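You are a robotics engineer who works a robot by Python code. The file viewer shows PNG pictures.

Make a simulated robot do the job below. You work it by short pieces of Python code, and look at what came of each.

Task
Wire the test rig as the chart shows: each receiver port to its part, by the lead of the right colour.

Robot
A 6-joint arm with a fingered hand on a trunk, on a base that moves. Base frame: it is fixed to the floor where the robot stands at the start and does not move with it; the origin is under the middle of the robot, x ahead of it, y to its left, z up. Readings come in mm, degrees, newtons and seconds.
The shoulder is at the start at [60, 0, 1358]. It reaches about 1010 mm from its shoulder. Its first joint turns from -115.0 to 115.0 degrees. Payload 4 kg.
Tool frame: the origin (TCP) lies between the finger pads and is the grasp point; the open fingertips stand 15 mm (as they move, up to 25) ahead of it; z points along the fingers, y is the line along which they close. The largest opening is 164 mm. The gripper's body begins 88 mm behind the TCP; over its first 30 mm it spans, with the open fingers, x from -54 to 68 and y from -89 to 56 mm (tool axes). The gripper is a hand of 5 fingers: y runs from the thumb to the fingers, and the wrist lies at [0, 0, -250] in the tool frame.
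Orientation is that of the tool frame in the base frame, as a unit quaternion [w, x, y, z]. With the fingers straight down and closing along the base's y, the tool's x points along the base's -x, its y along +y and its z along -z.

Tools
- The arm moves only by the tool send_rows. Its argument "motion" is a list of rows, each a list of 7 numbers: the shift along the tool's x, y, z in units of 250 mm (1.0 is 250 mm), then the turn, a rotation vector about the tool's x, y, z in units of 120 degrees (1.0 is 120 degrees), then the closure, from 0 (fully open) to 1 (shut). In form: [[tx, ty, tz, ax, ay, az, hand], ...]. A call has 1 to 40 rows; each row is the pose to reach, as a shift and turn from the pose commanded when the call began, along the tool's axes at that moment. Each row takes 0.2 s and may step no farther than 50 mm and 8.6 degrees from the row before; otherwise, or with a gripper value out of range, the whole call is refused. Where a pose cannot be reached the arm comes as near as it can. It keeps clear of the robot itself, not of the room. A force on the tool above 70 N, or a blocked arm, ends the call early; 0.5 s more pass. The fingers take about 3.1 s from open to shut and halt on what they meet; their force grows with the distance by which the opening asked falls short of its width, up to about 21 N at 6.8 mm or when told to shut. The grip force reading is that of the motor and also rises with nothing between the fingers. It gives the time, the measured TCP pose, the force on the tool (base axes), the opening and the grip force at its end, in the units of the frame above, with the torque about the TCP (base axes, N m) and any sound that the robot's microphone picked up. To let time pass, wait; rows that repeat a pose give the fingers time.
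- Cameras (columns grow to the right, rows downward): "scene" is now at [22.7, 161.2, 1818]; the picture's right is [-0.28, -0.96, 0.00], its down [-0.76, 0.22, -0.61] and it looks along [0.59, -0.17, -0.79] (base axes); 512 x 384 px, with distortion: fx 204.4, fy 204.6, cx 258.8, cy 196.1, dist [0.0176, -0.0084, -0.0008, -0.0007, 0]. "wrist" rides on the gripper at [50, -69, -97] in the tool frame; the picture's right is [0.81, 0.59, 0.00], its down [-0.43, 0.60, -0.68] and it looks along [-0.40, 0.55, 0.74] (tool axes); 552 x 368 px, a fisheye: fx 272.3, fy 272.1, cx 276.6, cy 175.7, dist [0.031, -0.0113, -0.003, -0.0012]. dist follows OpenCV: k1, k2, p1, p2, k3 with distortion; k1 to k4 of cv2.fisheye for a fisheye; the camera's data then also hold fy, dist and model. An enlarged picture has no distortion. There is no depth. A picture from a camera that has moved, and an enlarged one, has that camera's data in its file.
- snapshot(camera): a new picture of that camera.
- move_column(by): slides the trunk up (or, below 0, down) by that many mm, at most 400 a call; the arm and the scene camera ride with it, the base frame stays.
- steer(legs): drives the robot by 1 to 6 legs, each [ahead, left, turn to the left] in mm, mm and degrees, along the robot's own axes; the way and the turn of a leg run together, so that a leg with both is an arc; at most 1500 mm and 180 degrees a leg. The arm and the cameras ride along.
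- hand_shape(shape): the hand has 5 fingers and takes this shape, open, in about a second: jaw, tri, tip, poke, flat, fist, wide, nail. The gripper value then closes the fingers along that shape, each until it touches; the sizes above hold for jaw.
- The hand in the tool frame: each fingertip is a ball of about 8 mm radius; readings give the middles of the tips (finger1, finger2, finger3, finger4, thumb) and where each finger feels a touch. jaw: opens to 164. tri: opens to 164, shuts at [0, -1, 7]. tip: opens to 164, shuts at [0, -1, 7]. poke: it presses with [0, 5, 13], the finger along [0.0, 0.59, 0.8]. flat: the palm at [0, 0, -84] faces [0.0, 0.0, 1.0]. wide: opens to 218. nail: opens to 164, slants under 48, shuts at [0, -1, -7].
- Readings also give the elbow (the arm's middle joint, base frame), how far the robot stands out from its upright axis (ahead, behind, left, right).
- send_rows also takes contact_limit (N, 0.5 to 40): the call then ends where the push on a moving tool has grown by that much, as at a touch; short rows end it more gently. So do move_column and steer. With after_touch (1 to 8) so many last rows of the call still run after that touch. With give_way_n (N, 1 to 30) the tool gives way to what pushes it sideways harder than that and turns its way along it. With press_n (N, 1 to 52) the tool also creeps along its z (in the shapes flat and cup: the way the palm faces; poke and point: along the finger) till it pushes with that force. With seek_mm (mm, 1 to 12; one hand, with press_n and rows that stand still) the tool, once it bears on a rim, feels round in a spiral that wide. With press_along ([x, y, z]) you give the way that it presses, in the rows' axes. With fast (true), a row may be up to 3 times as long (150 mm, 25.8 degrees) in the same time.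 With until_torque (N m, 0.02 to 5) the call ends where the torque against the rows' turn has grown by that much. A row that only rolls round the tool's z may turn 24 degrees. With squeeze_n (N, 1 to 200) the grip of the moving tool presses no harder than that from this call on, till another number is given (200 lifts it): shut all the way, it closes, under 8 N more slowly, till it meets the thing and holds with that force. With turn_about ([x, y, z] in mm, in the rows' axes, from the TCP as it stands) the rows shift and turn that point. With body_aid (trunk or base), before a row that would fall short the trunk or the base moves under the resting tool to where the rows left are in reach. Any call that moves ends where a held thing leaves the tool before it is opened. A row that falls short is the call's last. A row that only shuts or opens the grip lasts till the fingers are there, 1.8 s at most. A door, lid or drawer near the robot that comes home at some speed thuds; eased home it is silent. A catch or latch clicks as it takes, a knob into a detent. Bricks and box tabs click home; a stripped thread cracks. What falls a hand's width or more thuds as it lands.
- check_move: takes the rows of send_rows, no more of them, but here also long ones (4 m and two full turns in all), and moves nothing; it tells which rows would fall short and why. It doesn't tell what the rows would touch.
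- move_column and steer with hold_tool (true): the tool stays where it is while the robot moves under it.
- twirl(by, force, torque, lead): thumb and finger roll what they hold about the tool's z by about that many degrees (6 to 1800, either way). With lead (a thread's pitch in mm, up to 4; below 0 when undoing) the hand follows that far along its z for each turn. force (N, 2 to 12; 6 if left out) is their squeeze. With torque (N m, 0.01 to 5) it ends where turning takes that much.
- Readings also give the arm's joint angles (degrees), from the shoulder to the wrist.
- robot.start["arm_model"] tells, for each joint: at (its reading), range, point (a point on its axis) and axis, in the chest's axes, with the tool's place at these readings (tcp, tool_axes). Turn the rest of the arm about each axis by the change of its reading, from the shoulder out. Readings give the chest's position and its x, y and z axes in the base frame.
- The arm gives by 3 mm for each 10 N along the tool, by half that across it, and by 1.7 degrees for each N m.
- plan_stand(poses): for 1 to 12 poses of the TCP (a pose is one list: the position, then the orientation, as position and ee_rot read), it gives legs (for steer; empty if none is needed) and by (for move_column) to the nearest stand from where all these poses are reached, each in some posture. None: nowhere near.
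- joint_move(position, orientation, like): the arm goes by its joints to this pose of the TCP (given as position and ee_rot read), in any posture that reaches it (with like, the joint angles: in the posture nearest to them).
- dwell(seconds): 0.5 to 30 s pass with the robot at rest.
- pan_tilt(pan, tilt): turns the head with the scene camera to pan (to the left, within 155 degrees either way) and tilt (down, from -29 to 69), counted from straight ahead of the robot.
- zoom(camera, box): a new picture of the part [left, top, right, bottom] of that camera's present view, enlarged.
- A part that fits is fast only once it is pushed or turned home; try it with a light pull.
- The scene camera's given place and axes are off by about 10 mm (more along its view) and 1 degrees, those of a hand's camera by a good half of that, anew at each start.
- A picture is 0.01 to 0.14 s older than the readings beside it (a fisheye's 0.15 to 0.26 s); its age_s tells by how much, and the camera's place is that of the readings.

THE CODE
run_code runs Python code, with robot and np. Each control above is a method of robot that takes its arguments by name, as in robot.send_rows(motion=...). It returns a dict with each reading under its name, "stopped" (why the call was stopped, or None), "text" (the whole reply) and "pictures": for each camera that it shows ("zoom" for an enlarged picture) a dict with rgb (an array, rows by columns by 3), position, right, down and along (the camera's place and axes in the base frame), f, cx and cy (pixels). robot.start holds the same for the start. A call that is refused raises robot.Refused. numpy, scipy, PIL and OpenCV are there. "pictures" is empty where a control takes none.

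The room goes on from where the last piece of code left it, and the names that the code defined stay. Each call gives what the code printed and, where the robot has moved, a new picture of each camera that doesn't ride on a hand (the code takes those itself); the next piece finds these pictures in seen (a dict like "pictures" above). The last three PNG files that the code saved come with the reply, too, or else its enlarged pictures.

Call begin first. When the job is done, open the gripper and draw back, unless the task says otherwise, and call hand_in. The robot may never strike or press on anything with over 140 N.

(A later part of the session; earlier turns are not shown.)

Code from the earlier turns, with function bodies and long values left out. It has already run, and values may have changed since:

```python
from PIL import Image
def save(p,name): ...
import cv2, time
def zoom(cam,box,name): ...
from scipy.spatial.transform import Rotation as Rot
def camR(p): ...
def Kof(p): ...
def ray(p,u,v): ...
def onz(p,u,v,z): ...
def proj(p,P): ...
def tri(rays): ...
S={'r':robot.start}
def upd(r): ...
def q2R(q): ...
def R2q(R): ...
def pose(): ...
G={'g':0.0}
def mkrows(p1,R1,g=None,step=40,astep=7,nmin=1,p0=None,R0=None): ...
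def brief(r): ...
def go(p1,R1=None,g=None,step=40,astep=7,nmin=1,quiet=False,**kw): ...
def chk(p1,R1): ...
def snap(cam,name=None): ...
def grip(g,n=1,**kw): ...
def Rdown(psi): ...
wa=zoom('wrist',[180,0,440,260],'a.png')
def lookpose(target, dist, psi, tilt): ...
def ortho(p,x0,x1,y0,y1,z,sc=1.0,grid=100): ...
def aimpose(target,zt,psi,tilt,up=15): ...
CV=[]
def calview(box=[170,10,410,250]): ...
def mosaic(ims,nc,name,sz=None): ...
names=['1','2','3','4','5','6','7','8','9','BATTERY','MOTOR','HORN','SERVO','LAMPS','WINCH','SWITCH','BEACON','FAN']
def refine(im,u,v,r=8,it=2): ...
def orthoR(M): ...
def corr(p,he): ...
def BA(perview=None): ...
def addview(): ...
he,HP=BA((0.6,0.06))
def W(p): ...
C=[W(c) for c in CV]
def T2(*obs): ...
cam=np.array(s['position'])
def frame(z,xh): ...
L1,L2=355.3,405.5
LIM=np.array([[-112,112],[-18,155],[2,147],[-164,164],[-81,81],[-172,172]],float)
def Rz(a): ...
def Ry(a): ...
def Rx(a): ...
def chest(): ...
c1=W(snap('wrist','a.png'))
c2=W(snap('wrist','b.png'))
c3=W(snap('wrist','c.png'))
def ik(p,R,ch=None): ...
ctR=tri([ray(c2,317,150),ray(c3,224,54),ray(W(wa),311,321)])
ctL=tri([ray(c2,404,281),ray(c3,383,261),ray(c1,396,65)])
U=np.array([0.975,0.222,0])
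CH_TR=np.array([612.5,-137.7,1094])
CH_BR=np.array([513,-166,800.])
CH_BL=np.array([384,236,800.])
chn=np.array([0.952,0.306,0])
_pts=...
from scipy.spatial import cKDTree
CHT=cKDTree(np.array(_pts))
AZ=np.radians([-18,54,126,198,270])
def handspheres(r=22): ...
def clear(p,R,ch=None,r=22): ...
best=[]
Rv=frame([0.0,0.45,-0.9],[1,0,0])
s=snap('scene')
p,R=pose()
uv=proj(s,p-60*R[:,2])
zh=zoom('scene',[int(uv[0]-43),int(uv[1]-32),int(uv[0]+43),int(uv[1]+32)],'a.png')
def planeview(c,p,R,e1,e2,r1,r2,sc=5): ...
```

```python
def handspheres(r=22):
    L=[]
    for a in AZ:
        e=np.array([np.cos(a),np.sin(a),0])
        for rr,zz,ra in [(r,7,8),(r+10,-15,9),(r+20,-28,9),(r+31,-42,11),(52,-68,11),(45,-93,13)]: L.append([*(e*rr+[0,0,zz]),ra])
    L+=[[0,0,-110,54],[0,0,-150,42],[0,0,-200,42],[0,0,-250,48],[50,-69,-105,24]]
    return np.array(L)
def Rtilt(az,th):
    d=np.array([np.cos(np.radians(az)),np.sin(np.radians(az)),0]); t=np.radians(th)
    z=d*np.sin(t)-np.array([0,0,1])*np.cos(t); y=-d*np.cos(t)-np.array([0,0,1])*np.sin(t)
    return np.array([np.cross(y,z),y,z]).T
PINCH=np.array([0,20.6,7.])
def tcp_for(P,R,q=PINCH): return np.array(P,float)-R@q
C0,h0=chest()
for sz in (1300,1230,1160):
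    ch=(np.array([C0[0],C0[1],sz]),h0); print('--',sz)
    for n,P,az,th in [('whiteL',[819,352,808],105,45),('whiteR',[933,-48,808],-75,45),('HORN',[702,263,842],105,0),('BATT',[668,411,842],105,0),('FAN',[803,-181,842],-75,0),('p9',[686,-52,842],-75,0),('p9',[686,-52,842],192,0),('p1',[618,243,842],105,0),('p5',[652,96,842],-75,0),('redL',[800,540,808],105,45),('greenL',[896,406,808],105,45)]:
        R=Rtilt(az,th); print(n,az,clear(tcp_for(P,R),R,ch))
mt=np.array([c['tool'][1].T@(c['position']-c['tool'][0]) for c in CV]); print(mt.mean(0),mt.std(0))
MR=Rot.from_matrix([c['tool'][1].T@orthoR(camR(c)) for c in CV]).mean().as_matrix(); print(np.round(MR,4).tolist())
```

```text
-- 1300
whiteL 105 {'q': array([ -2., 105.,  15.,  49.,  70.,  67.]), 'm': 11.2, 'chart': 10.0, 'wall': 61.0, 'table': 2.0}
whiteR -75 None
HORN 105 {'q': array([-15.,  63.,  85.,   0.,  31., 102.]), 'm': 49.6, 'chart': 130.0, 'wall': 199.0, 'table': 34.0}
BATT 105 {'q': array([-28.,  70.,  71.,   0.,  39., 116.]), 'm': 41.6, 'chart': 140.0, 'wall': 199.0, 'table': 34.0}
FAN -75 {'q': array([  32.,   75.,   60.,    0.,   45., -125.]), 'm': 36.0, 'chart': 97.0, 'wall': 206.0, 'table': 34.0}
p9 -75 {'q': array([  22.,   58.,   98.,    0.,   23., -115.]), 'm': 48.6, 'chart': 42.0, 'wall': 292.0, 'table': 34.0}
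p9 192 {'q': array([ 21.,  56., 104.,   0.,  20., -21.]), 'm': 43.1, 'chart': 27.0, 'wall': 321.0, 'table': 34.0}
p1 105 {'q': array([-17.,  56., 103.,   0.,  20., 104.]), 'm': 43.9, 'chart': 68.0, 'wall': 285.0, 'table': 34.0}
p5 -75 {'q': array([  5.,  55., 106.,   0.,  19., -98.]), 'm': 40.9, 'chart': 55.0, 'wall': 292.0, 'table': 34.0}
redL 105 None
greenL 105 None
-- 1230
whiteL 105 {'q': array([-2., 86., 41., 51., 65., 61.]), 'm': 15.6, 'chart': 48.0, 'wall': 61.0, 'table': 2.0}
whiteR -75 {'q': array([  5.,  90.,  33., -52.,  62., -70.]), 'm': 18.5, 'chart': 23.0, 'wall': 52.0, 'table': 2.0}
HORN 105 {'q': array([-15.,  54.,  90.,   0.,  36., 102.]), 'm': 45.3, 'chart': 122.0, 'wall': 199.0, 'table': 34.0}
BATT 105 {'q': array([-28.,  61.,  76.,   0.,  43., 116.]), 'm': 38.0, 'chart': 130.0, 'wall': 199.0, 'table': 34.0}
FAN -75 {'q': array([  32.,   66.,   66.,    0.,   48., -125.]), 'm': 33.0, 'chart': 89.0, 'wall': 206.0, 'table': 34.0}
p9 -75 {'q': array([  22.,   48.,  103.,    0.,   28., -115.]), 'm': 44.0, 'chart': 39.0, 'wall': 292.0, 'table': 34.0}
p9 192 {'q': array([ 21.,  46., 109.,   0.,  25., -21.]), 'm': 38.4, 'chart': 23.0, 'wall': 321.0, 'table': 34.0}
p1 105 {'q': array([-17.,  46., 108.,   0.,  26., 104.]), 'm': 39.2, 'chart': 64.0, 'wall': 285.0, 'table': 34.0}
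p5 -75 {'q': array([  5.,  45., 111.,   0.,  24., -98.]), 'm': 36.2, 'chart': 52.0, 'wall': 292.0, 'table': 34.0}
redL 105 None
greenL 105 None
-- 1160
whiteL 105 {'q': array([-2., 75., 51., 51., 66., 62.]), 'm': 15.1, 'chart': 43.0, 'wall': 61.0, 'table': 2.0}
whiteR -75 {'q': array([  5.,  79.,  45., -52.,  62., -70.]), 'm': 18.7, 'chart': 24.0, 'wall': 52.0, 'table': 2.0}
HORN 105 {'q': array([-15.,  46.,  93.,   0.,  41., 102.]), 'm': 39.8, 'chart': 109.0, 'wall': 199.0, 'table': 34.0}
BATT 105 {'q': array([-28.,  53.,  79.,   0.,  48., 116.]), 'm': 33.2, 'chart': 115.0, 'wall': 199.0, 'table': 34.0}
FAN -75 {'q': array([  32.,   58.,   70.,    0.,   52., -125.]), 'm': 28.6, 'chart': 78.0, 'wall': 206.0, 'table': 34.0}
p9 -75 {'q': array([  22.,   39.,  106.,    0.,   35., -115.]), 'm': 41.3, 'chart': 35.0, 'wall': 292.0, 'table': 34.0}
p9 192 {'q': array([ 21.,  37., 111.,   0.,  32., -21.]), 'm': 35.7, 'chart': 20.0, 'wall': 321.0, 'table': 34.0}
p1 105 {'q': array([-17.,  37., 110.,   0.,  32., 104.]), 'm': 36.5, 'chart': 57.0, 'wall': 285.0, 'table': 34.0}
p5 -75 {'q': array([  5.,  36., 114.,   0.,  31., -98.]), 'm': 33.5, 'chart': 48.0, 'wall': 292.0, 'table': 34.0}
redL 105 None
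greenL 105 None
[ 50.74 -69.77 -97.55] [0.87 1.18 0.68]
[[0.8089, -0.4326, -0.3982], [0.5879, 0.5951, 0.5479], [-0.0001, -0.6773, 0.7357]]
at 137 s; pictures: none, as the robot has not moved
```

```python
s=snap('scene')
for z in (1350,1300,1250): 
    P=onz(s,238,255,z); print(z,P,Rz(-12.1)@(P-C0))
go([760,250,1100],Rdown(100),g=0.0)
r=upd(robot.move_column(by=-235,hold_tool=True)); brief(r)
r=upd(robot.steer(legs=[[40,0,0]],contact_limit=10)); brief(r); print(r['stands out'],r['robot x, y, heading'],r['chest position'])
go([740,200,980],Rdown(100))
upd(robot.dwell(seconds=0.5))
def showholes(c,name=None):
    vis=c['rgb'].copy()
    for k in names:
        d=(HP[k]-c['position'])@c['along']
        if d<30: continue
        u,v=proj(c,HP[k]); rad=3.2*c['f']/d
        if abs(u)<2000 and abs(v)<2000: cv2.circle(vis,(int(round(u*16)),int(round(v*16))),int(rad*2*16),(255,0,0),1,cv2.LINE_AA,4)
    if name: Image.fromarray(vis).save(name)
    return vis
c=W(zoom('wrist',[160,0,420,260],'a.png')); showholes(c,'a.png')
```

```text
1350 [ 238.05  240.   1350.  ] [ 158.62  202.96 -107.4 ]
1300 [ 250.26  245.37 1300.  ] [ 171.68  205.65 -157.4 ]
1250 [ 262.46  250.74 1250.  ] [ 184.74  208.35 -207.4 ]
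t 140.1 pos [761.0, 251.2, 1097.2] F [1.2, -1.1, -0.3] gap 162.2 ff 0.1 J [-9.8, 56.6, 0.0, 80.4, -0.1, 42.6, 11.8]  
t 144.2 pos [760.9, 251.4, 1097.4] F [-0.6, 0.4, -0.4] gap 162.2 ff 0.1 J [-9.8, 35.9, 0.0, 79.2, 0.0, 64.6, 12.0]  
t 145.7 pos [797.9, 258.9, 1098.1] F [-0.3, 0.3, -0.2] gap 162.2 ff 0.0 J [-9.8, 35.8, 0.0, 79.4, 0.0, 64.5, 12.0]  
[761.0, 346.0, 308.0, 308.0] [162.1, 12.2, 12.1] [162.1, 15.0, 1222.0]
t 146.9 pos [736.7, 200.3, 979.8] F [0.5, -0.2, -0.1] gap 162.2 ff 0.0 J [-6.5, 34.6, 0.0, 100.9, 0.0, 44.3, 8.7]
at 147 s; pictures: scene, a.png
```

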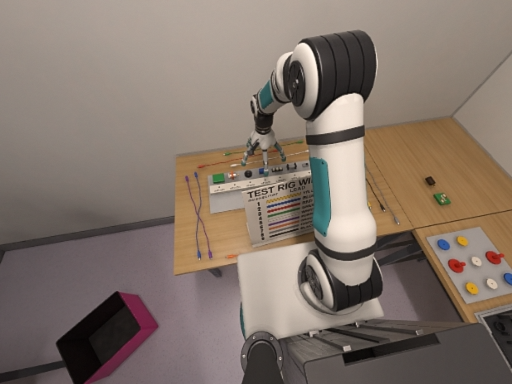

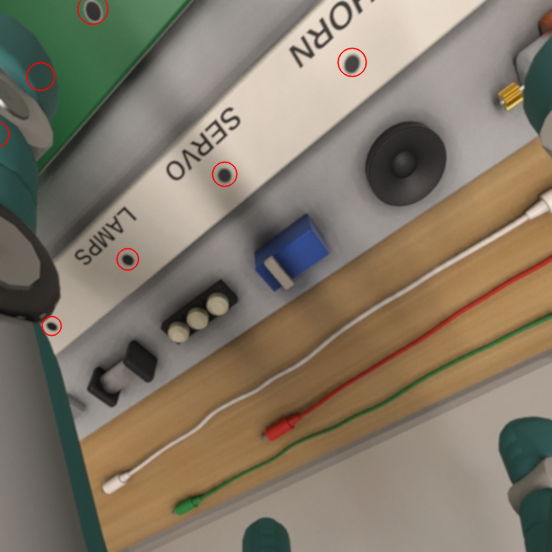

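```python
from scipy.spatial.transform import Slerp
def pathclear(p1,R1,n=12,r=25):
    p0,R0=pose(); rv=Rot.from_matrix(R0.T@R1).as_rotvec(); out=[]; ql=None
    for t in np.linspace(0,1,n):
        c=clear(p0+(np.array(p1)-p0)*t,R0@Rot.from_rotvec(rv*t).as_matrix(),r=r)
        if c is None: return None
        if ql is not None and abs(c['q'][5]-ql[5])>150: c['m']=-99
        ql=c['q']; out.append(c)
    return {k:min(c[k] for c in out) for k in ('m','chart','wall','table')}
def mv(p1,R1=None,g=None,mc=12,mw=10,mt=-3,**kw):
    if R1 is None: R1=pose()[1]
    gg=G['g'] if g is None else g
    c=pathclear(p1,R1,r=max(12,90-83*min(gg,G['g'])))
    if c is None or c['m']<1.5 or c['chart']<mc or c['wall']<mw or c['table']<mt: raise RuntimeError(f'unsafe path {c}')
    kw.setdefault('quiet',True)
    return go(p1,R1,g,**kw)
def rel(d,g=None,n=1,rv=None,**kw):
    p,R=pose()
    if g is not None: G['g']=g
    dt=R.T@np.array(d,float); rv=np.zeros(3) if rv is None else R.T@np.array(rv,float)
    n=int(max(n,np.ceil(np.linalg.norm(dt)/40),np.ceil(np.linalg.norm(rv)/7)))
    rows=[[*map(float,dt*k/n/250),*map(float,rv*k/n/120),float(G['g'])] for k in range(1,n+1)]
    return upd(robot.send_rows(motion=rows,**kw))
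def wz(box=None,name=None,wait=0.5):
    if wait: upd(robot.dwell(seconds=wait))
    c=W(robot.zoom(camera='wrist',box=box or [230,90,370,230])['pictures']['zoom'])
    if name: save(c,name)
    return c
def toolfromcam(c):
    # tool pose from the (uncorrected) camera pose
    R=orthoR(camR(c))@Rot.from_rotvec(np.radians(he[3:])).as_matrix().T
    pos=np.array(c['position'])-R@he[:3]; Rt=R@MR.T
    return pos-Rt@np.array([50.6,-69.6,-97.4]),Rt
Pg=np.array([819.3,352.5,808]); Rg=Rtilt(105,45)
mv([800,300,950],Rtilt(105,0),g=0.65)
mv(tcp_for(Pg+[0,0,100],Rg),Rg)
mv(tcp_for(Pg+[0,0,30],Rg),Rg)
c=wz([200,70,400,270],'a.png'); brief(S['r']); print(toolfromcam(c)[0],tcp_for(Pg+[0,0,30],Rg))
Image.fromarray(ortho(c,780,860,310,400,807,7,10)).save('b.png')
```

```text
t 154.2 pos [817.2, 359.6, 858.6] F [0.2, 0.1, 0.3] gap 58.1 ff 0.1 J [-1.9, 71.7, 0.0, 63.6, 54.7, 60.1, 53.7]  
[816.74 358.92 858.39] [816.81 361.79 857.52]
at 154 s; pictures: scene, a.png, b.png
```

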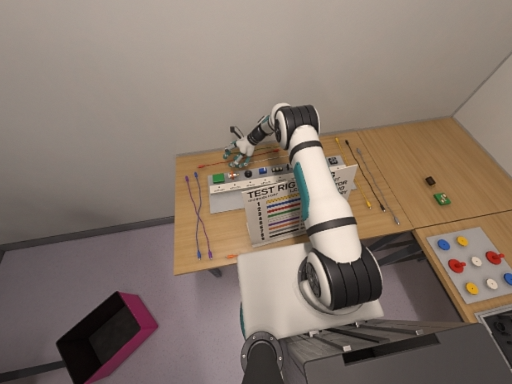

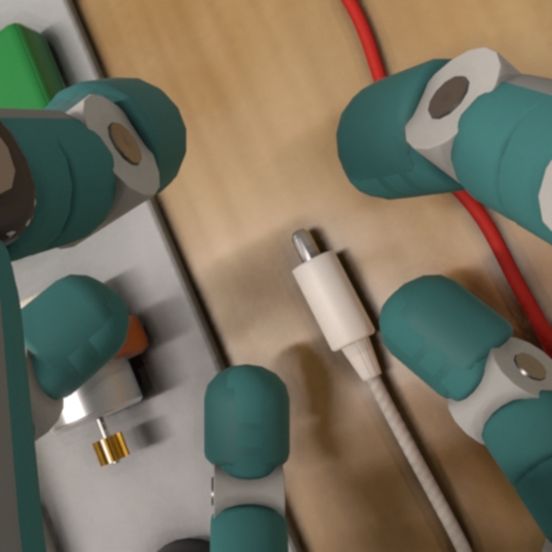

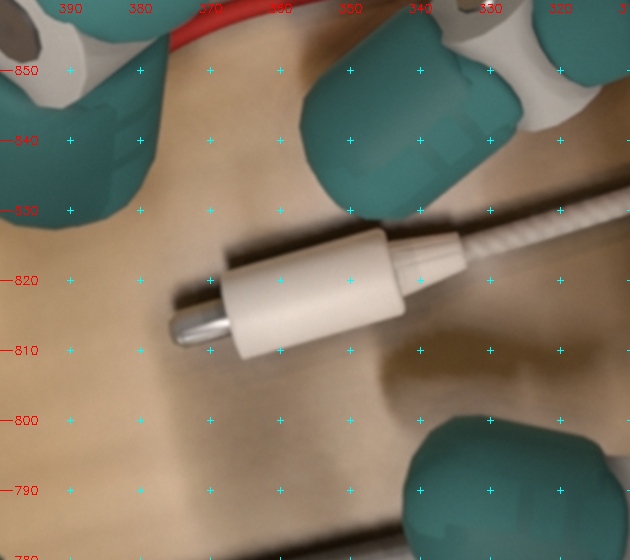

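```python
def fine(p1,R1,it=3,tol=0.8):
    for _ in range(it):
        p,R=pose(); d=np.array(p1)-p; rv=Rot.from_matrix(R1@R.T).as_rotvec(degrees=True)
        if np.linalg.norm(d)<tol and np.linalg.norm(rv)<0.5: break
        rel(d,rv=rv if np.linalg.norm(rv)>0.4 else None)
    return pose()[0]-p1
def tips():
    p,R=pose(); return np.array(S['r']['fingertips'])@R.T+p
grip(0.70,2)
print(fine(tcp_for(Pg+[0,0,12],Rg),Rg)); print(tips())
r=rel([0,0,-14],n=14,contact_limit=2.0); print(r['text']); print(tips())
c=wz([200,70,400,270],'a.png')
```

```text
[-0.31 -0.19 -0.22]
[[842.88 379.89 841.73]
 [838.9  352.17 816.99]
 [802.22 342.27 816.24]
 [783.86 364.85 842.72]
 [809.34 386.86 857.31]]
t: 159.4
position: [818.5, 360.1, 830.6]
ee_rot: [-0.378, 0.917, 0.121, -0.05]
wrist_force: [0.2, -1.0, 2.1]
torque: [-0.07, -0.02, -0.02]
finger_gap: 49.4
finger_force: 0.2
shape: jaw
fingertips: [[30.2, -9.4, 6.0], [19.0, 25.7, 6.5], [-19.3, 26.1, 6.5], [-30.7, -10.6, 5.7], [-0.1, -33.4, 5.4]]
touch: [-, [19.0, 33.9, 11.7], [-19.3, 33.9, 11.5], -, -]
joint angles: [-2.2, 75.6, 0.0, 60.2, 54.7, 59.8, 53.6]
elbow: [559.5, 113.0, 1274.4]
joints allow a turn about the tool's z of: [110.0, -220.0]
trunk travel left (down, up): [-751.0, 239.0]
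robot x, y, heading: [162.1, 12.2, 12.1]
stands out: [790.0, 346.0, 308.0, 308.0]
chest position: [163.7, 16.0, 1222.4]
chest axes: [[0.9776, 0.2106, -0.0023], [-0.2106, 0.9776, -0.0009], [0.002, 0.0014, 1.0]]
head pan, tilt: [-10.1, 60.0]
stopped in row 11: the force on the tool changed by as much as was asked; the commanded pose now lies on the row's line, as far along as the tool got
[[844.84 378.46 832.96]
 [840.39 351.84 807.87]
 [803.47 341.63 807.6 ]
 [785.86 363.28 834.03]
 [811.27 386.64 850.31]]
at 160 s; pictures: scene, a.png
```

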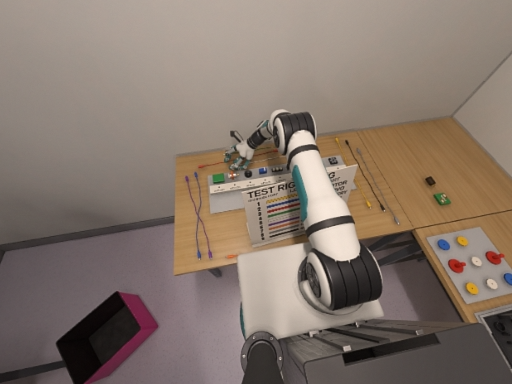

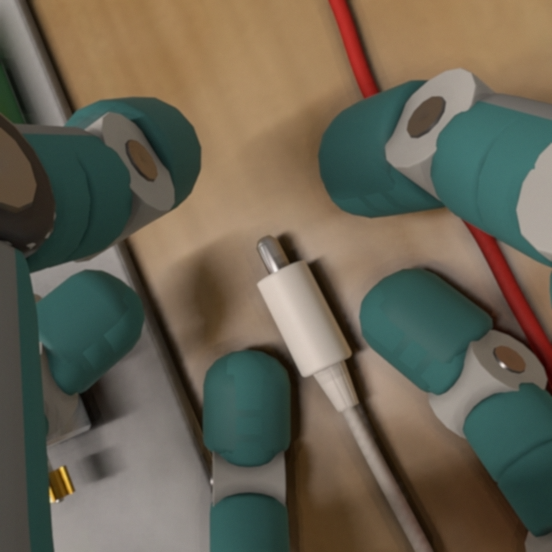

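```python
def st(r=None):
    r=r or S['r']; print('pos',r['position'],'F',r['wrist_force'],'gap',r['finger_gap'],'ff',r['finger_force'],'\n tips',r['fingertips'],'\n touch',r.get('touch'),r['stopped'] or '')
rel([0,0,-1.2],g=0.74); st()
rel([0,0,-1.8],g=0.78); st()
c1=wz([230,110,370,250])
grip(0.82,2); st()
c2=wz([230,110,370,250])
mosaic([c1['rgb'],c2['rgb']],2,'a.png'); print(tips())
```

```text
pos [818.7, 362.3, 830.2] F [0.6, 0.0, 0.6] gap 40.1 ff 0.1 
 tips [[11.2, -3.8, -2.8], [6.7, 9.2, -2.8], [-7.2, 9.1, -2.9], [-10.0, -3.9, -2.4], [0.7, -16.1, -0.2]] 
 touch None 
pos [817.9, 361.6, 828.5] F [0.3, 0.8, -0.4] gap 37.4 ff 0.1 
 tips [[21.8, -7.0, 5.4], [14.0, 18.2, 5.5], [-14.3, 19.9, 4.7], [-22.0, -7.2, 5.6], [0.0, -24.5, 4.7]] 
 touch None 
pos [817.8, 361.6, 828.5] F [-0.1, 0.4, 0.0] gap 27.7 ff 0.1 
 tips [[13.0, -3.5, 2.0], [7.8, 11.6, 1.8], [-8.0, 10.4, 2.1], [-12.9, -3.6, 1.8], [-0.7, -14.9, 5.1]] 
 touch None 
[[836.39 376.41 828.82]
 [835.08 356.64 812.36]
 [807.56 350.41 811.65]
 [794.27 365.16 829.31]
 [812.95 380.81 840.26]]
at 163 s; pictures: scene, a.png
```

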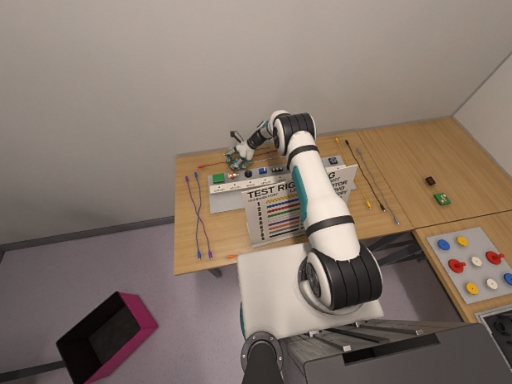

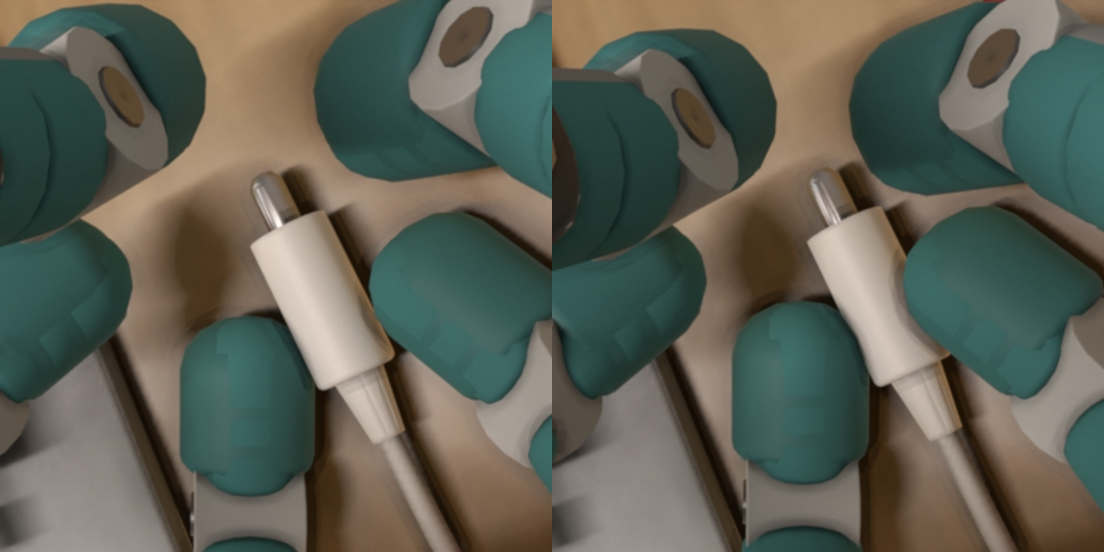

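```python
st()
grip(0.765,3); upd(robot.dwell(seconds=0.5)); st(); print(tips()[1:3])
r=rel([0,0,-6],n=12,contact_limit=2.0); st(); upd(robot.dwell(seconds=0.5)); st(); print(tips()[1:3])
c1=wz([230,110,370,250])
rel([0,0,-1.5],g=0.81,n=3); upd(robot.dwell(seconds=0.5)); st(); print(tips()[1:3])
rel([0,0,-1],g=0.85,n=3); upd(robot.dwell(seconds=0.5)); st(); print(tips()[1:3])
c2=wz([230,110,370,250])
mosaic([c1['rgb'],c2['rgb']],2,'a.png')
```

```text
pos [817.8, 361.6, 828.4] F [1.1, -0.4, 0.2] gap 30.2 ff 0.0 
 tips [[21.8, -7.0, 6.4], [15.4, 17.9, 4.8], [-12.8, 17.6, 6.1], [-21.8, -7.4, 6.1], [0.3, -22.4, 5.6]] 
 touch None 
pos [817.9, 361.6, 828.6] F [-0.5, -0.1, 1.1] gap 39.8 ff 0.0 
 tips [[25.8, -7.7, 6.6], [14.6, 22.2, 6.4], [-15.6, 22.2, 6.2], [-26.9, -9.7, 5.8], [0.4, -27.0, 6.1]] 
 touch [None, None, [-15.4, 28.5, 10.9], None, None] 
[[834.91 354.59 808.39]
 [805.78 346.61 808.53]]
pos [817.8, 362.0, 828.5] F [-1.1, -0.4, 2.6] gap 39.2 ff 0.1 
 tips [[25.8, -7.7, 6.6], [16.1, 21.2, 5.4], [-16.0, 21.4, 6.5], [-26.9, -9.7, 5.8], [0.4, -27.0, 6.1]] 
 touch [None, [14.7, 29.1, 12.5], [-15.9, 28.7, 12.3], None, None] stopped in row 2: the force on the tool changed by as much as was asked; the commanded pose now lies on the row's line, as far along as the tool got
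pos [817.7, 362.1, 828.6] F [-0.1, 0.0, 2.8] gap 39.6 ff 0.1 
 tips [[25.8, -7.7, 6.6], [15.4, 20.8, 7.2], [-16.0, 22.6, 6.5], [-26.9, -9.7, 5.8], [0.4, -27.0, 6.1]] 
 touch [None, [15.1, 29.3, 11.6], [-14.8, 29.0, 11.5], None, None] 
[[835.08 356.75 808.83]
 [805.19 346.97 808.01]]
pos [815.7, 364.1, 827.6] F [0.7, 0.2, -0.8] gap 30.6 ff 0.0 
 tips [[22.5, -7.3, 6.2], [14.4, 19.0, 5.7], [-13.9, 18.9, 7.3], [-22.8, -7.0, 5.9], [-0.2, -22.9, 6.4]] 
 touch None 
[[832.05 358.74 810.14]
 [804.41 352.56 809.08]]
pos [816.7, 364.0, 826.4] F [-0.9, 0.3, 2.5] gap 24.5 ff 0.1 
 tips [[19.1, -6.1, 6.0], [12.7, 18.1, 7.1], [-12.8, 18.0, 7.3], [-19.0, -6.4, 6.1], [0.0, -19.3, 7.7]] 
 touch [None, [9.2, 22.4, 11.0], [-9.8, 22.6, 10.3], None, None] 
[[830.99 359.77 808.59]
 [806.31 353.36 808.51]]
at 171 s; pictures: scene, a.png
```

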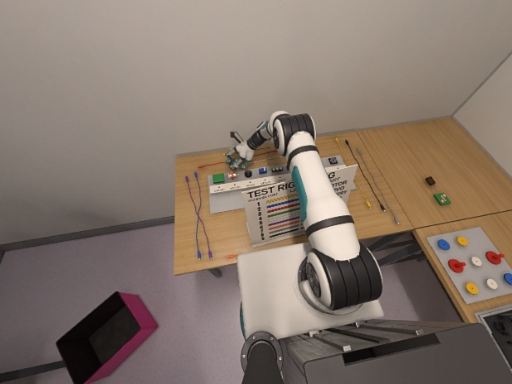

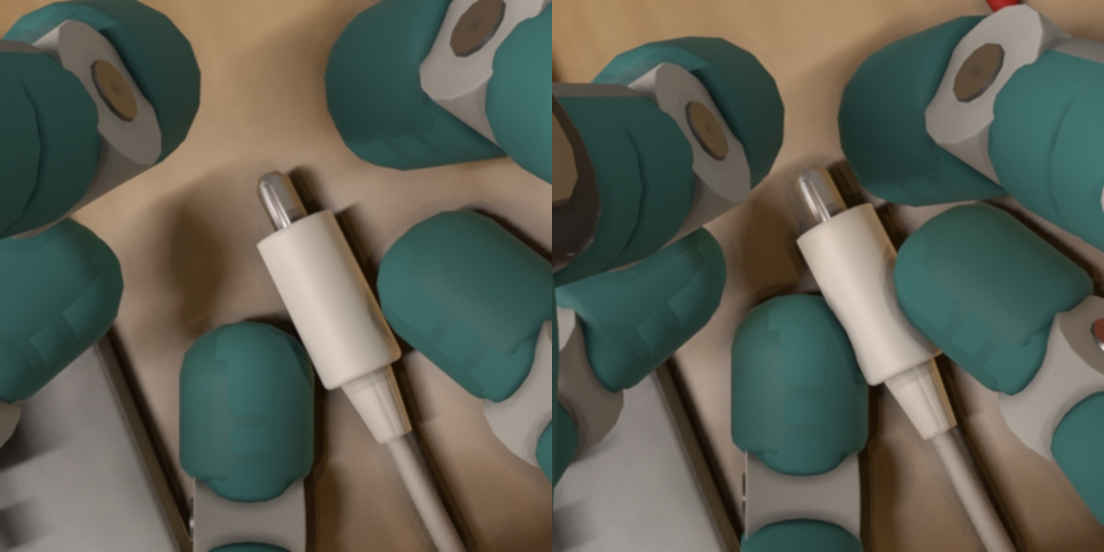

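```python
ims=[]
for g,dz in [(0.88,-0.5),(0.91,0),(0.94,0)]:
    rel([0,0,dz],g=g,n=3); c=wz([230,110,370,250]); st(); print(tips()[1:3]); ims.append(c['rgb'])
mosaic(ims,3,'a.png')
```

```text
pos [816.7, 362.7, 825.9] F [-0.1, 1.3, 1.6] gap 19.3 ff 0.1 
 tips [[17.3, -4.6, 6.1], [12.6, 16.1, 8.2], [-12.1, 15.8, 6.7], [-16.0, -5.5, 6.8], [0.3, -17.2, 7.4]] 
 touch [None, [5.8, 17.2, 9.0], [-5.8, 17.4, 9.1], None, None] 
[[830.32 360.56 808.72]
 [806.69 353.33 809.99]]
pos [816.6, 362.9, 825.7] F [0.3, 0.2, 1.6] gap 14.1 ff 0.1 
 tips [[15.2, -4.9, 5.6], [12.3, 13.9, 8.7], [-10.6, 14.5, 7.6], [-15.3, -5.3, 7.2], [-0.1, -15.0, 6.5]] 
 touch [None, [6.0, 15.6, 9.1], [-5.4, 15.0, 8.7], None, None] 
[[829.44 362.53 809.72]
 [807.64 355.42 810.08]]
pos [816.6, 362.7, 825.4] F [-0.9, -0.5, 0.9] gap 11.6 ff 0.0 
 tips [[9.1, -2.1, 3.6], [10.8, 7.6, 6.2], [-10.6, 9.5, 5.6], [-7.8, -3.2, 3.9], [-0.2, -9.5, 4.8]] 
 touch [None, [6.4, 7.3, 7.0], [-8.2, 7.2, 5.9], None, None] 
[[827.29 364.54 815.64]
 [807.08 357.28 814.72]]
at 177 s; pictures: scene, a.png
```

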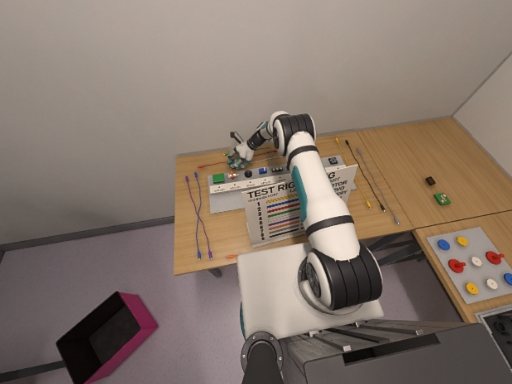

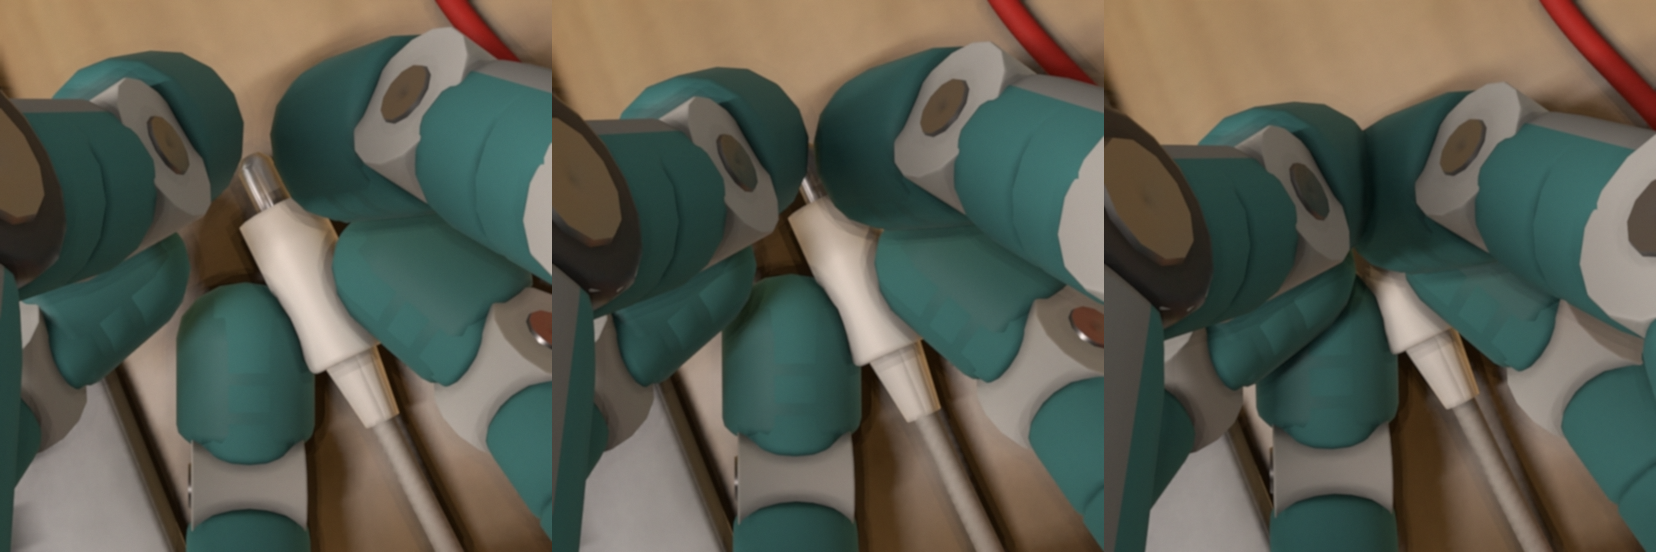

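```python
rel([0,0,25],n=5); c=wz([230,110,370,250],'a.png'); st(); print(tips())
s=snap('scene'); 
def sz(P,half=30,name='b.png'):
    s=snap('scene'); u,v=proj(s,P); u=int(np.clip(u,half*4/3,511-half*4/3)); v=int(np.clip(v,half,383-half))
    return zoom('scene',[u-int(half*4/3),v-half,u+int(half*4/3),v+half],name)
zs=sz(tips()[1],24)
```

```text
pos [815.7, 362.7, 851.5] F [0.0, -0.6, 1.2] gap 9.6 ff 0.1 
 tips [[12.5, -3.7, 5.7], [9.9, 11.4, 7.8], [-10.5, 10.4, 6.8], [-11.8, -3.4, 6.2], [-0.1, -14.0, 6.7]] 
 touch [None, [6.0, 11.7, 9.9], [-6.3, 13.3, 9.9], None, None] 
[[826.05 372.36 850.08]
 [825.93 362.8  837.93]
 [806.22 357.51 839.34]
 [802.54 366.19 849.51]
 [811.8  376.81 856.65]]
at 180 s; pictures: scene, a.png, b.png
```

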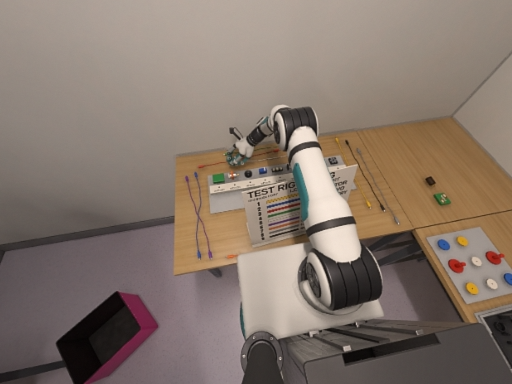

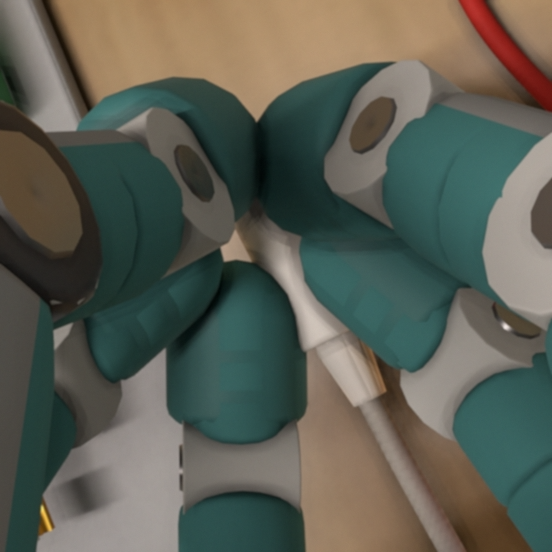

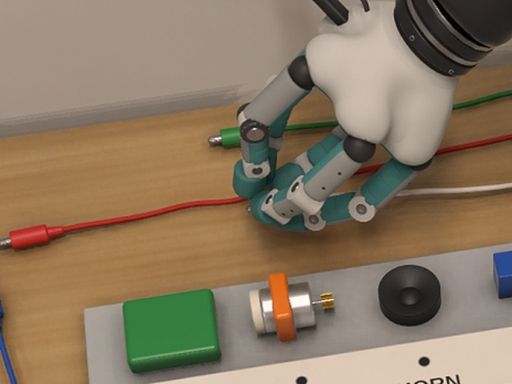

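```python
Q=np.array([0,11,7.])
R=Rtilt(105,0); mv(tcp_for([812,345,885],R,Q),R,astep=5)
c=wz([230,110,370,250],'a.png'); st(); zs=sz(tips()[1],20)
```

```text
pos [809.3, 356.4, 891.8] F [-0.3, 0.7, -0.4] gap 9.6 ff 0.0 
 tips [[11.3, -3.9, 6.6], [10.1, 11.2, 6.8], [-10.5, 10.4, 6.8], [-11.8, -3.4, 6.2], [-0.1, -14.0, 6.7]] 
 touch [None, [5.8, 12.9, 13.4], [-6.2, 12.1, 13.6], None, None]
at 183 s; pictures: scene, a.png, b.png
```

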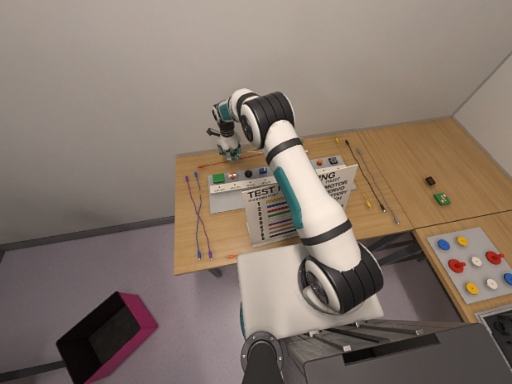

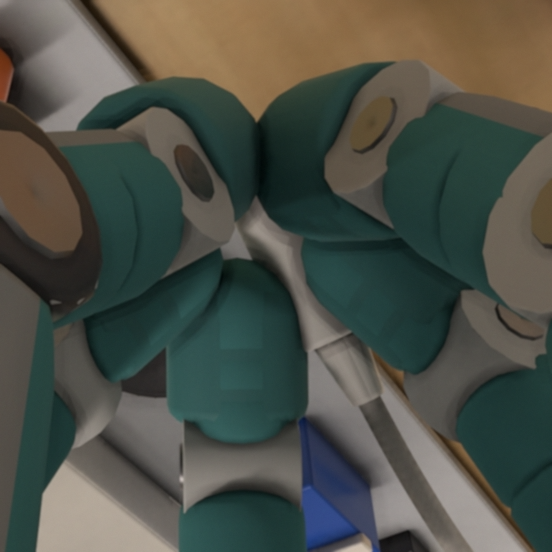

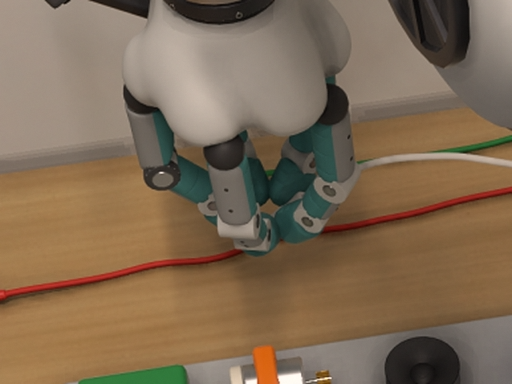

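```python
# camera fixed in the tool frame
_R=MR@Rot.from_rotvec(np.radians(he[3:])).as_matrix(); _p=np.array([50.6,-69.6,-97.4])+MR@he[:3]
def intool(c):
    q=dict(c); q['position']=_p; q['right'],q['down'],q['along']=_R.T; return q
def onplane(c,u,v,n,d0):
    o,d=ray(c,u,v); n=np.array(n,float); return o+d*(d0-o@n)/(d@n)
ct=intool(c)
a=onplane(ct,370,402,[1,0,0],0); b=onplane(ct,335,342,[1,0,0],0); print(a,b,np.linalg.norm(a-b))
for t in S['r']['fingertips']: print(t,proj(ct,t))
im=planeview(ct,np.zeros(3),np.eye(3),[0,1,0],[0,0,1],(-30,60),(-40,50),7); Image.fromarray(im).save('a.png')
print(_p)
```

```text
[ 0.   29.39 -2.63] [ 0.   20.61  2.47] 10.160449393097329
[11.3, -3.9, 6.6] [310.26 176.75]
[10.1, 11.2, 6.8] [360.44 250.96]
[-10.5, 10.4, 6.8] [232.94 310.09]
[-11.8, -3.4, 6.2] [168.52 259.55]
[-0.1, -14.0, 6.7] [192.16 167.13]
[ 45.57 -77.07 -96.98]
at 183 s; pictures: a.png
```

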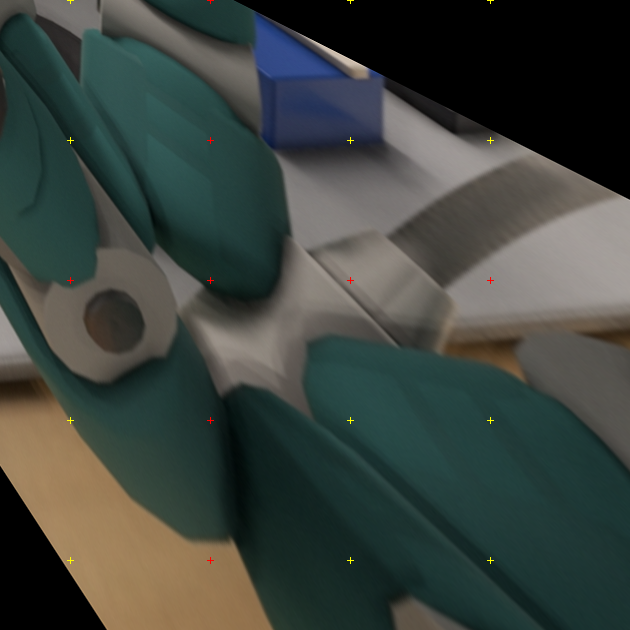

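```python
Pn=np.array([HP[k] for k in names]); vv=Pn[9]-Pn[17]; vv[2]=0; vv/=np.linalg.norm(vv); uu=np.array([vv[1],-vv[0],0]); O5=HP['5'].copy(); O5[2]=0
AZU=np.degrees(np.arctan2(uu[1],uu[0])); print(uu,AZU)
def rig(a,b,z): return O5+uu*a+vv*b+np.array([0,0,z])
def torig(P): P=np.array(P,float); return np.stack([(P-O5)@uu,(P-O5)@vv,P[...,2]],-1)
print(torig(Pn))
def orig(c,a0,a1,b0,b1,z,sc=2,grid=20):
    A,B=np.meshgrid(np.arange(a1,a0,-1/sc),np.arange(b1,b0,-1/sc),indexing='ij')
    P=O5+A.ravel()[:,None]*uu+B.ravel()[:,None]*vv+[0,0,z]
    uv=proj(c,P).reshape(*A.shape,2).astype(np.float32); dep=((P-c['position'])@np.array(c['along'])).reshape(A.shape)
    im=cv2.remap(c['rgb'],uv[...,0],uv[...,1],cv2.INTER_CUBIC); im[dep<1]=0; im=np.ascontiguousarray(im)
    for a in np.arange(np.ceil(a0/grid)*grid,a1,grid):
        r=int((a1-a)*sc); cv2.putText(im,str(int(a)),(2,r+4),0,0.38,(255,0,0),1)
        for b in np.arange(np.ceil(b0/grid)*grid,b1,grid): cv2.drawMarker(im,(int((b1-b)*sc),r),(0,255,255),cv2.MARKER_CROSS,4,1)
    for b in np.arange(np.ceil(b0/grid)*grid,b1,grid): cv2.putText(im,str(int(b)),(int((b1-b)*sc)-12,10),0,0.38,(255,0,0),1)
    return im
Image.fromarray(orig(C[4],-110,240,-200,270,825.7,2.4)).save('a.png')
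for n,o in dict(horn=((0,239,402),(1,701,381),(3,848,982),(4,397,368),(5,991,245),(6,403,661),(7,864,606)),servo=((0,199,351),(1,701,308),(3,793,937),(4,312,371),(5,915,306),(6,375,777),(7,896,714)),
  beacon=((5,683,478),(6,291,1025),(7,967,1007)),lamp=((0,162,289),(1,705,233),(3,730,884),(4,240,367),(5,856,348),(6,349,843),(7,913,792)),motor=((1,698,463),(4,492,373),(3,909,1035))).items():
    P,e=T2(*o); print(n,torig(P),e)
```

```text
[0.98 0.22 0.  ] 12.82102669724892
[[  -0.07  151.67  825.82]
 [  -0.1   113.76  825.66]
 [  -0.05   75.84  825.71]
 [  -0.01   37.93  825.75]
 [   0.      0.    825.6 ]
 [  -0.01  -37.89  825.66]
 [  -0.02  -75.91  825.74]
 [   0.04 -113.97  825.72]
 [   0.1  -151.75  826.22]
 [  85.95  303.94  825.44]
 [  85.96  228.02  825.35]
 [  85.93  151.81  825.67]
 [  85.93   75.85  825.82]
 [  85.91   -0.09  825.94]
 [  85.92  -75.97  825.94]
 [  85.95 -151.81  825.96]
 [  85.94 -227.56  826.1 ]
 [  85.95 -303.42  826.  ]]
horn [145.76 152.16 811.43] [1.4 2.2 0.7 1.  1.2 0.2 1. ]
servo [143.08  67.53 838.09] [1.3 4.6 8.  0.3 1.3 2.8 1.3]
beacon [ 145.67 -226.59  823.92] [0.9 0.7 1. ]
lamp [144.95   0.39 821.71] [1.4 0.9 1.  0.5 0.9 1.1 0.2]
motor [140.48 226.35 845.8 ] [2.4 2.1 3.1]
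at 183 s; pictures: a.png
```

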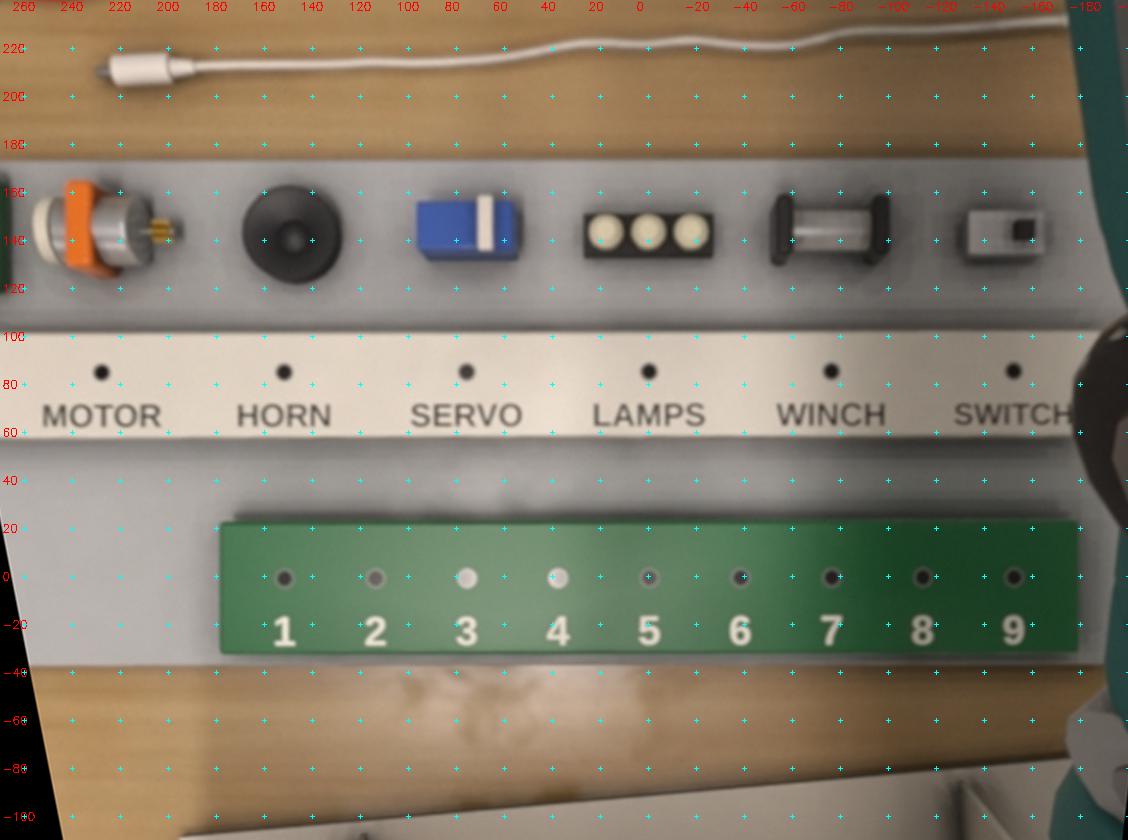

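```python
RI=Rtilt(AZU+180,0)
mv(rig(150,175,900),RI,astep=5)
print(fine(rig(114,152,865),RI))
c0=wz([220,100,380,260]); 
print(fine(rig(114,152,847),RI)); 
c=wz([220,100,380,260]); st(); mosaic([c0['rgb'],c['rgb']],2,'a.png'); zs=sz(tips()[1],24)
```

```text
[0.76 1.26 1.2 ]
[1.96 0.06 1.3 ]
pos [731.5, 269.1, 848.2] F [-0.4, 0.1, 0.2] gap 9.9 ff 0.1 
 tips [[12.0, -5.4, 6.9], [10.1, 7.7, 7.0], [-10.5, 7.6, 5.6], [-11.6, -4.4, 6.8], [0.3, -14.3, 6.8]] 
 touch [None, [5.9, 9.1, 13.0], [-5.5, 9.5, 12.3], None, None]
at 192 s; pictures: scene, a.png, b.png
```

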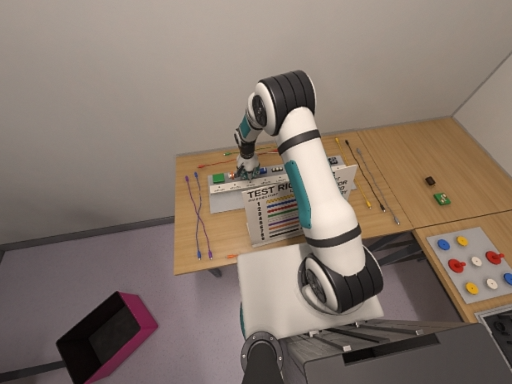

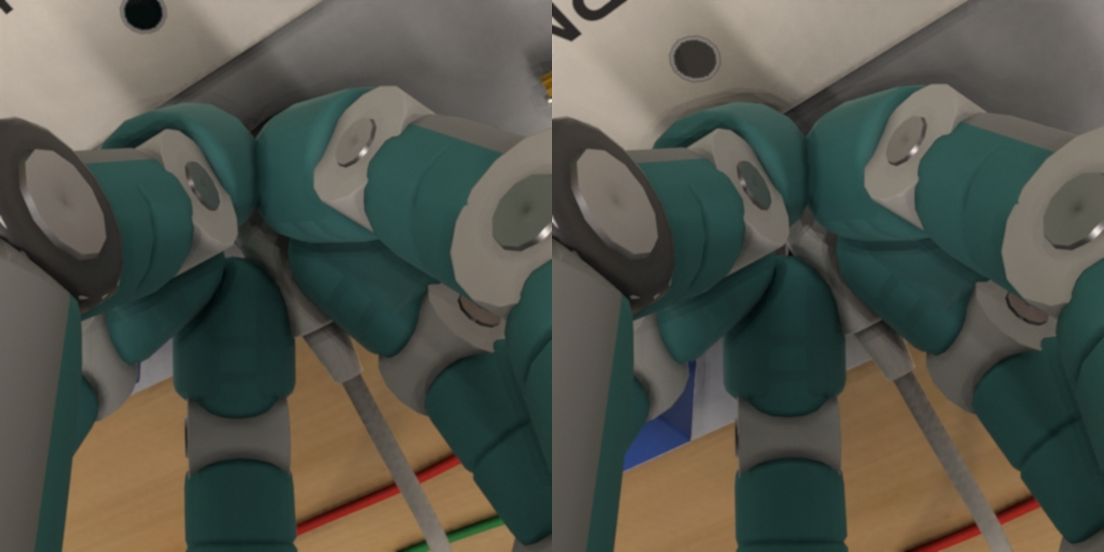

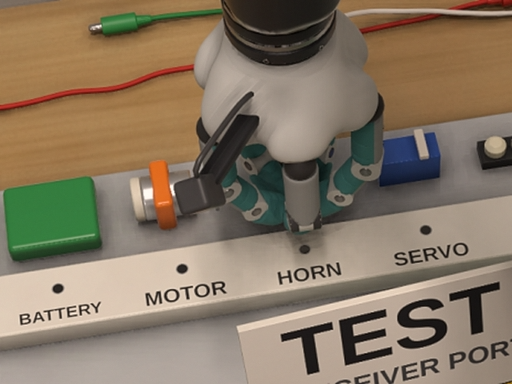

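```python
ims=[]
for i in range(4):
    r=rel(-uu*3.5,n=3,contact_limit=5); c=wz([220,100,380,260]); ims.append(c['rgb'])
    print(torig(pose()[0]),torig(toolfromcam(c)[0]),'F',np.array(S['r']['wrist_force'])@np.array([uu,vv,[0,0,1]]).T,S['r']['fingertips'][1:3],S['r'].get('touch'),r['stopped'])
    if r['stopped']: break
mosaic(ims,2,'a.png')
```

```text
[110.38 152.07 848.5 ] [111.4  152.49 848.42] F [-0.43 -0.11 -1.  ] [[9.6, 7.8, 6.4], [-10.5, 7.6, 5.6]] [None, [6.3, 8.8, 12.9], [-6.3, 9.4, 12.2], None, None] None
[109.76 152.93 849.3 ] [110.24 152.14 849.78] F [ 4.76 -0.26  2.5 ] [[10.0, 9.8, 6.1], [-9.7, 8.2, 7.7]] [None, [6.2, 9.9, 13.3], [-6.7, 9.5, 13.6], None, None] None
[107.64 152.18 849.2 ] [108.65 152.   849.27] F [ 7.56 -0.59  4.2 ] [[9.8, 10.5, 6.8], [-10.1, 10.6, 7.2]] [None, [5.9, 10.9, 13.1], [-6.2, 11.2, 13.1], None, None] None
[100.09 150.1  848.4 ] [ 99.45 151.48 848.94] F [ 0.71 -0.47  1.5 ] [[10.2, 8.8, 6.3], [-9.0, 9.3, 5.3]] [None, [6.1, 9.8, 13.4], [-7.1, 10.0, 13.0], None, None] None
at 198 s; pictures: scene, a.png
```

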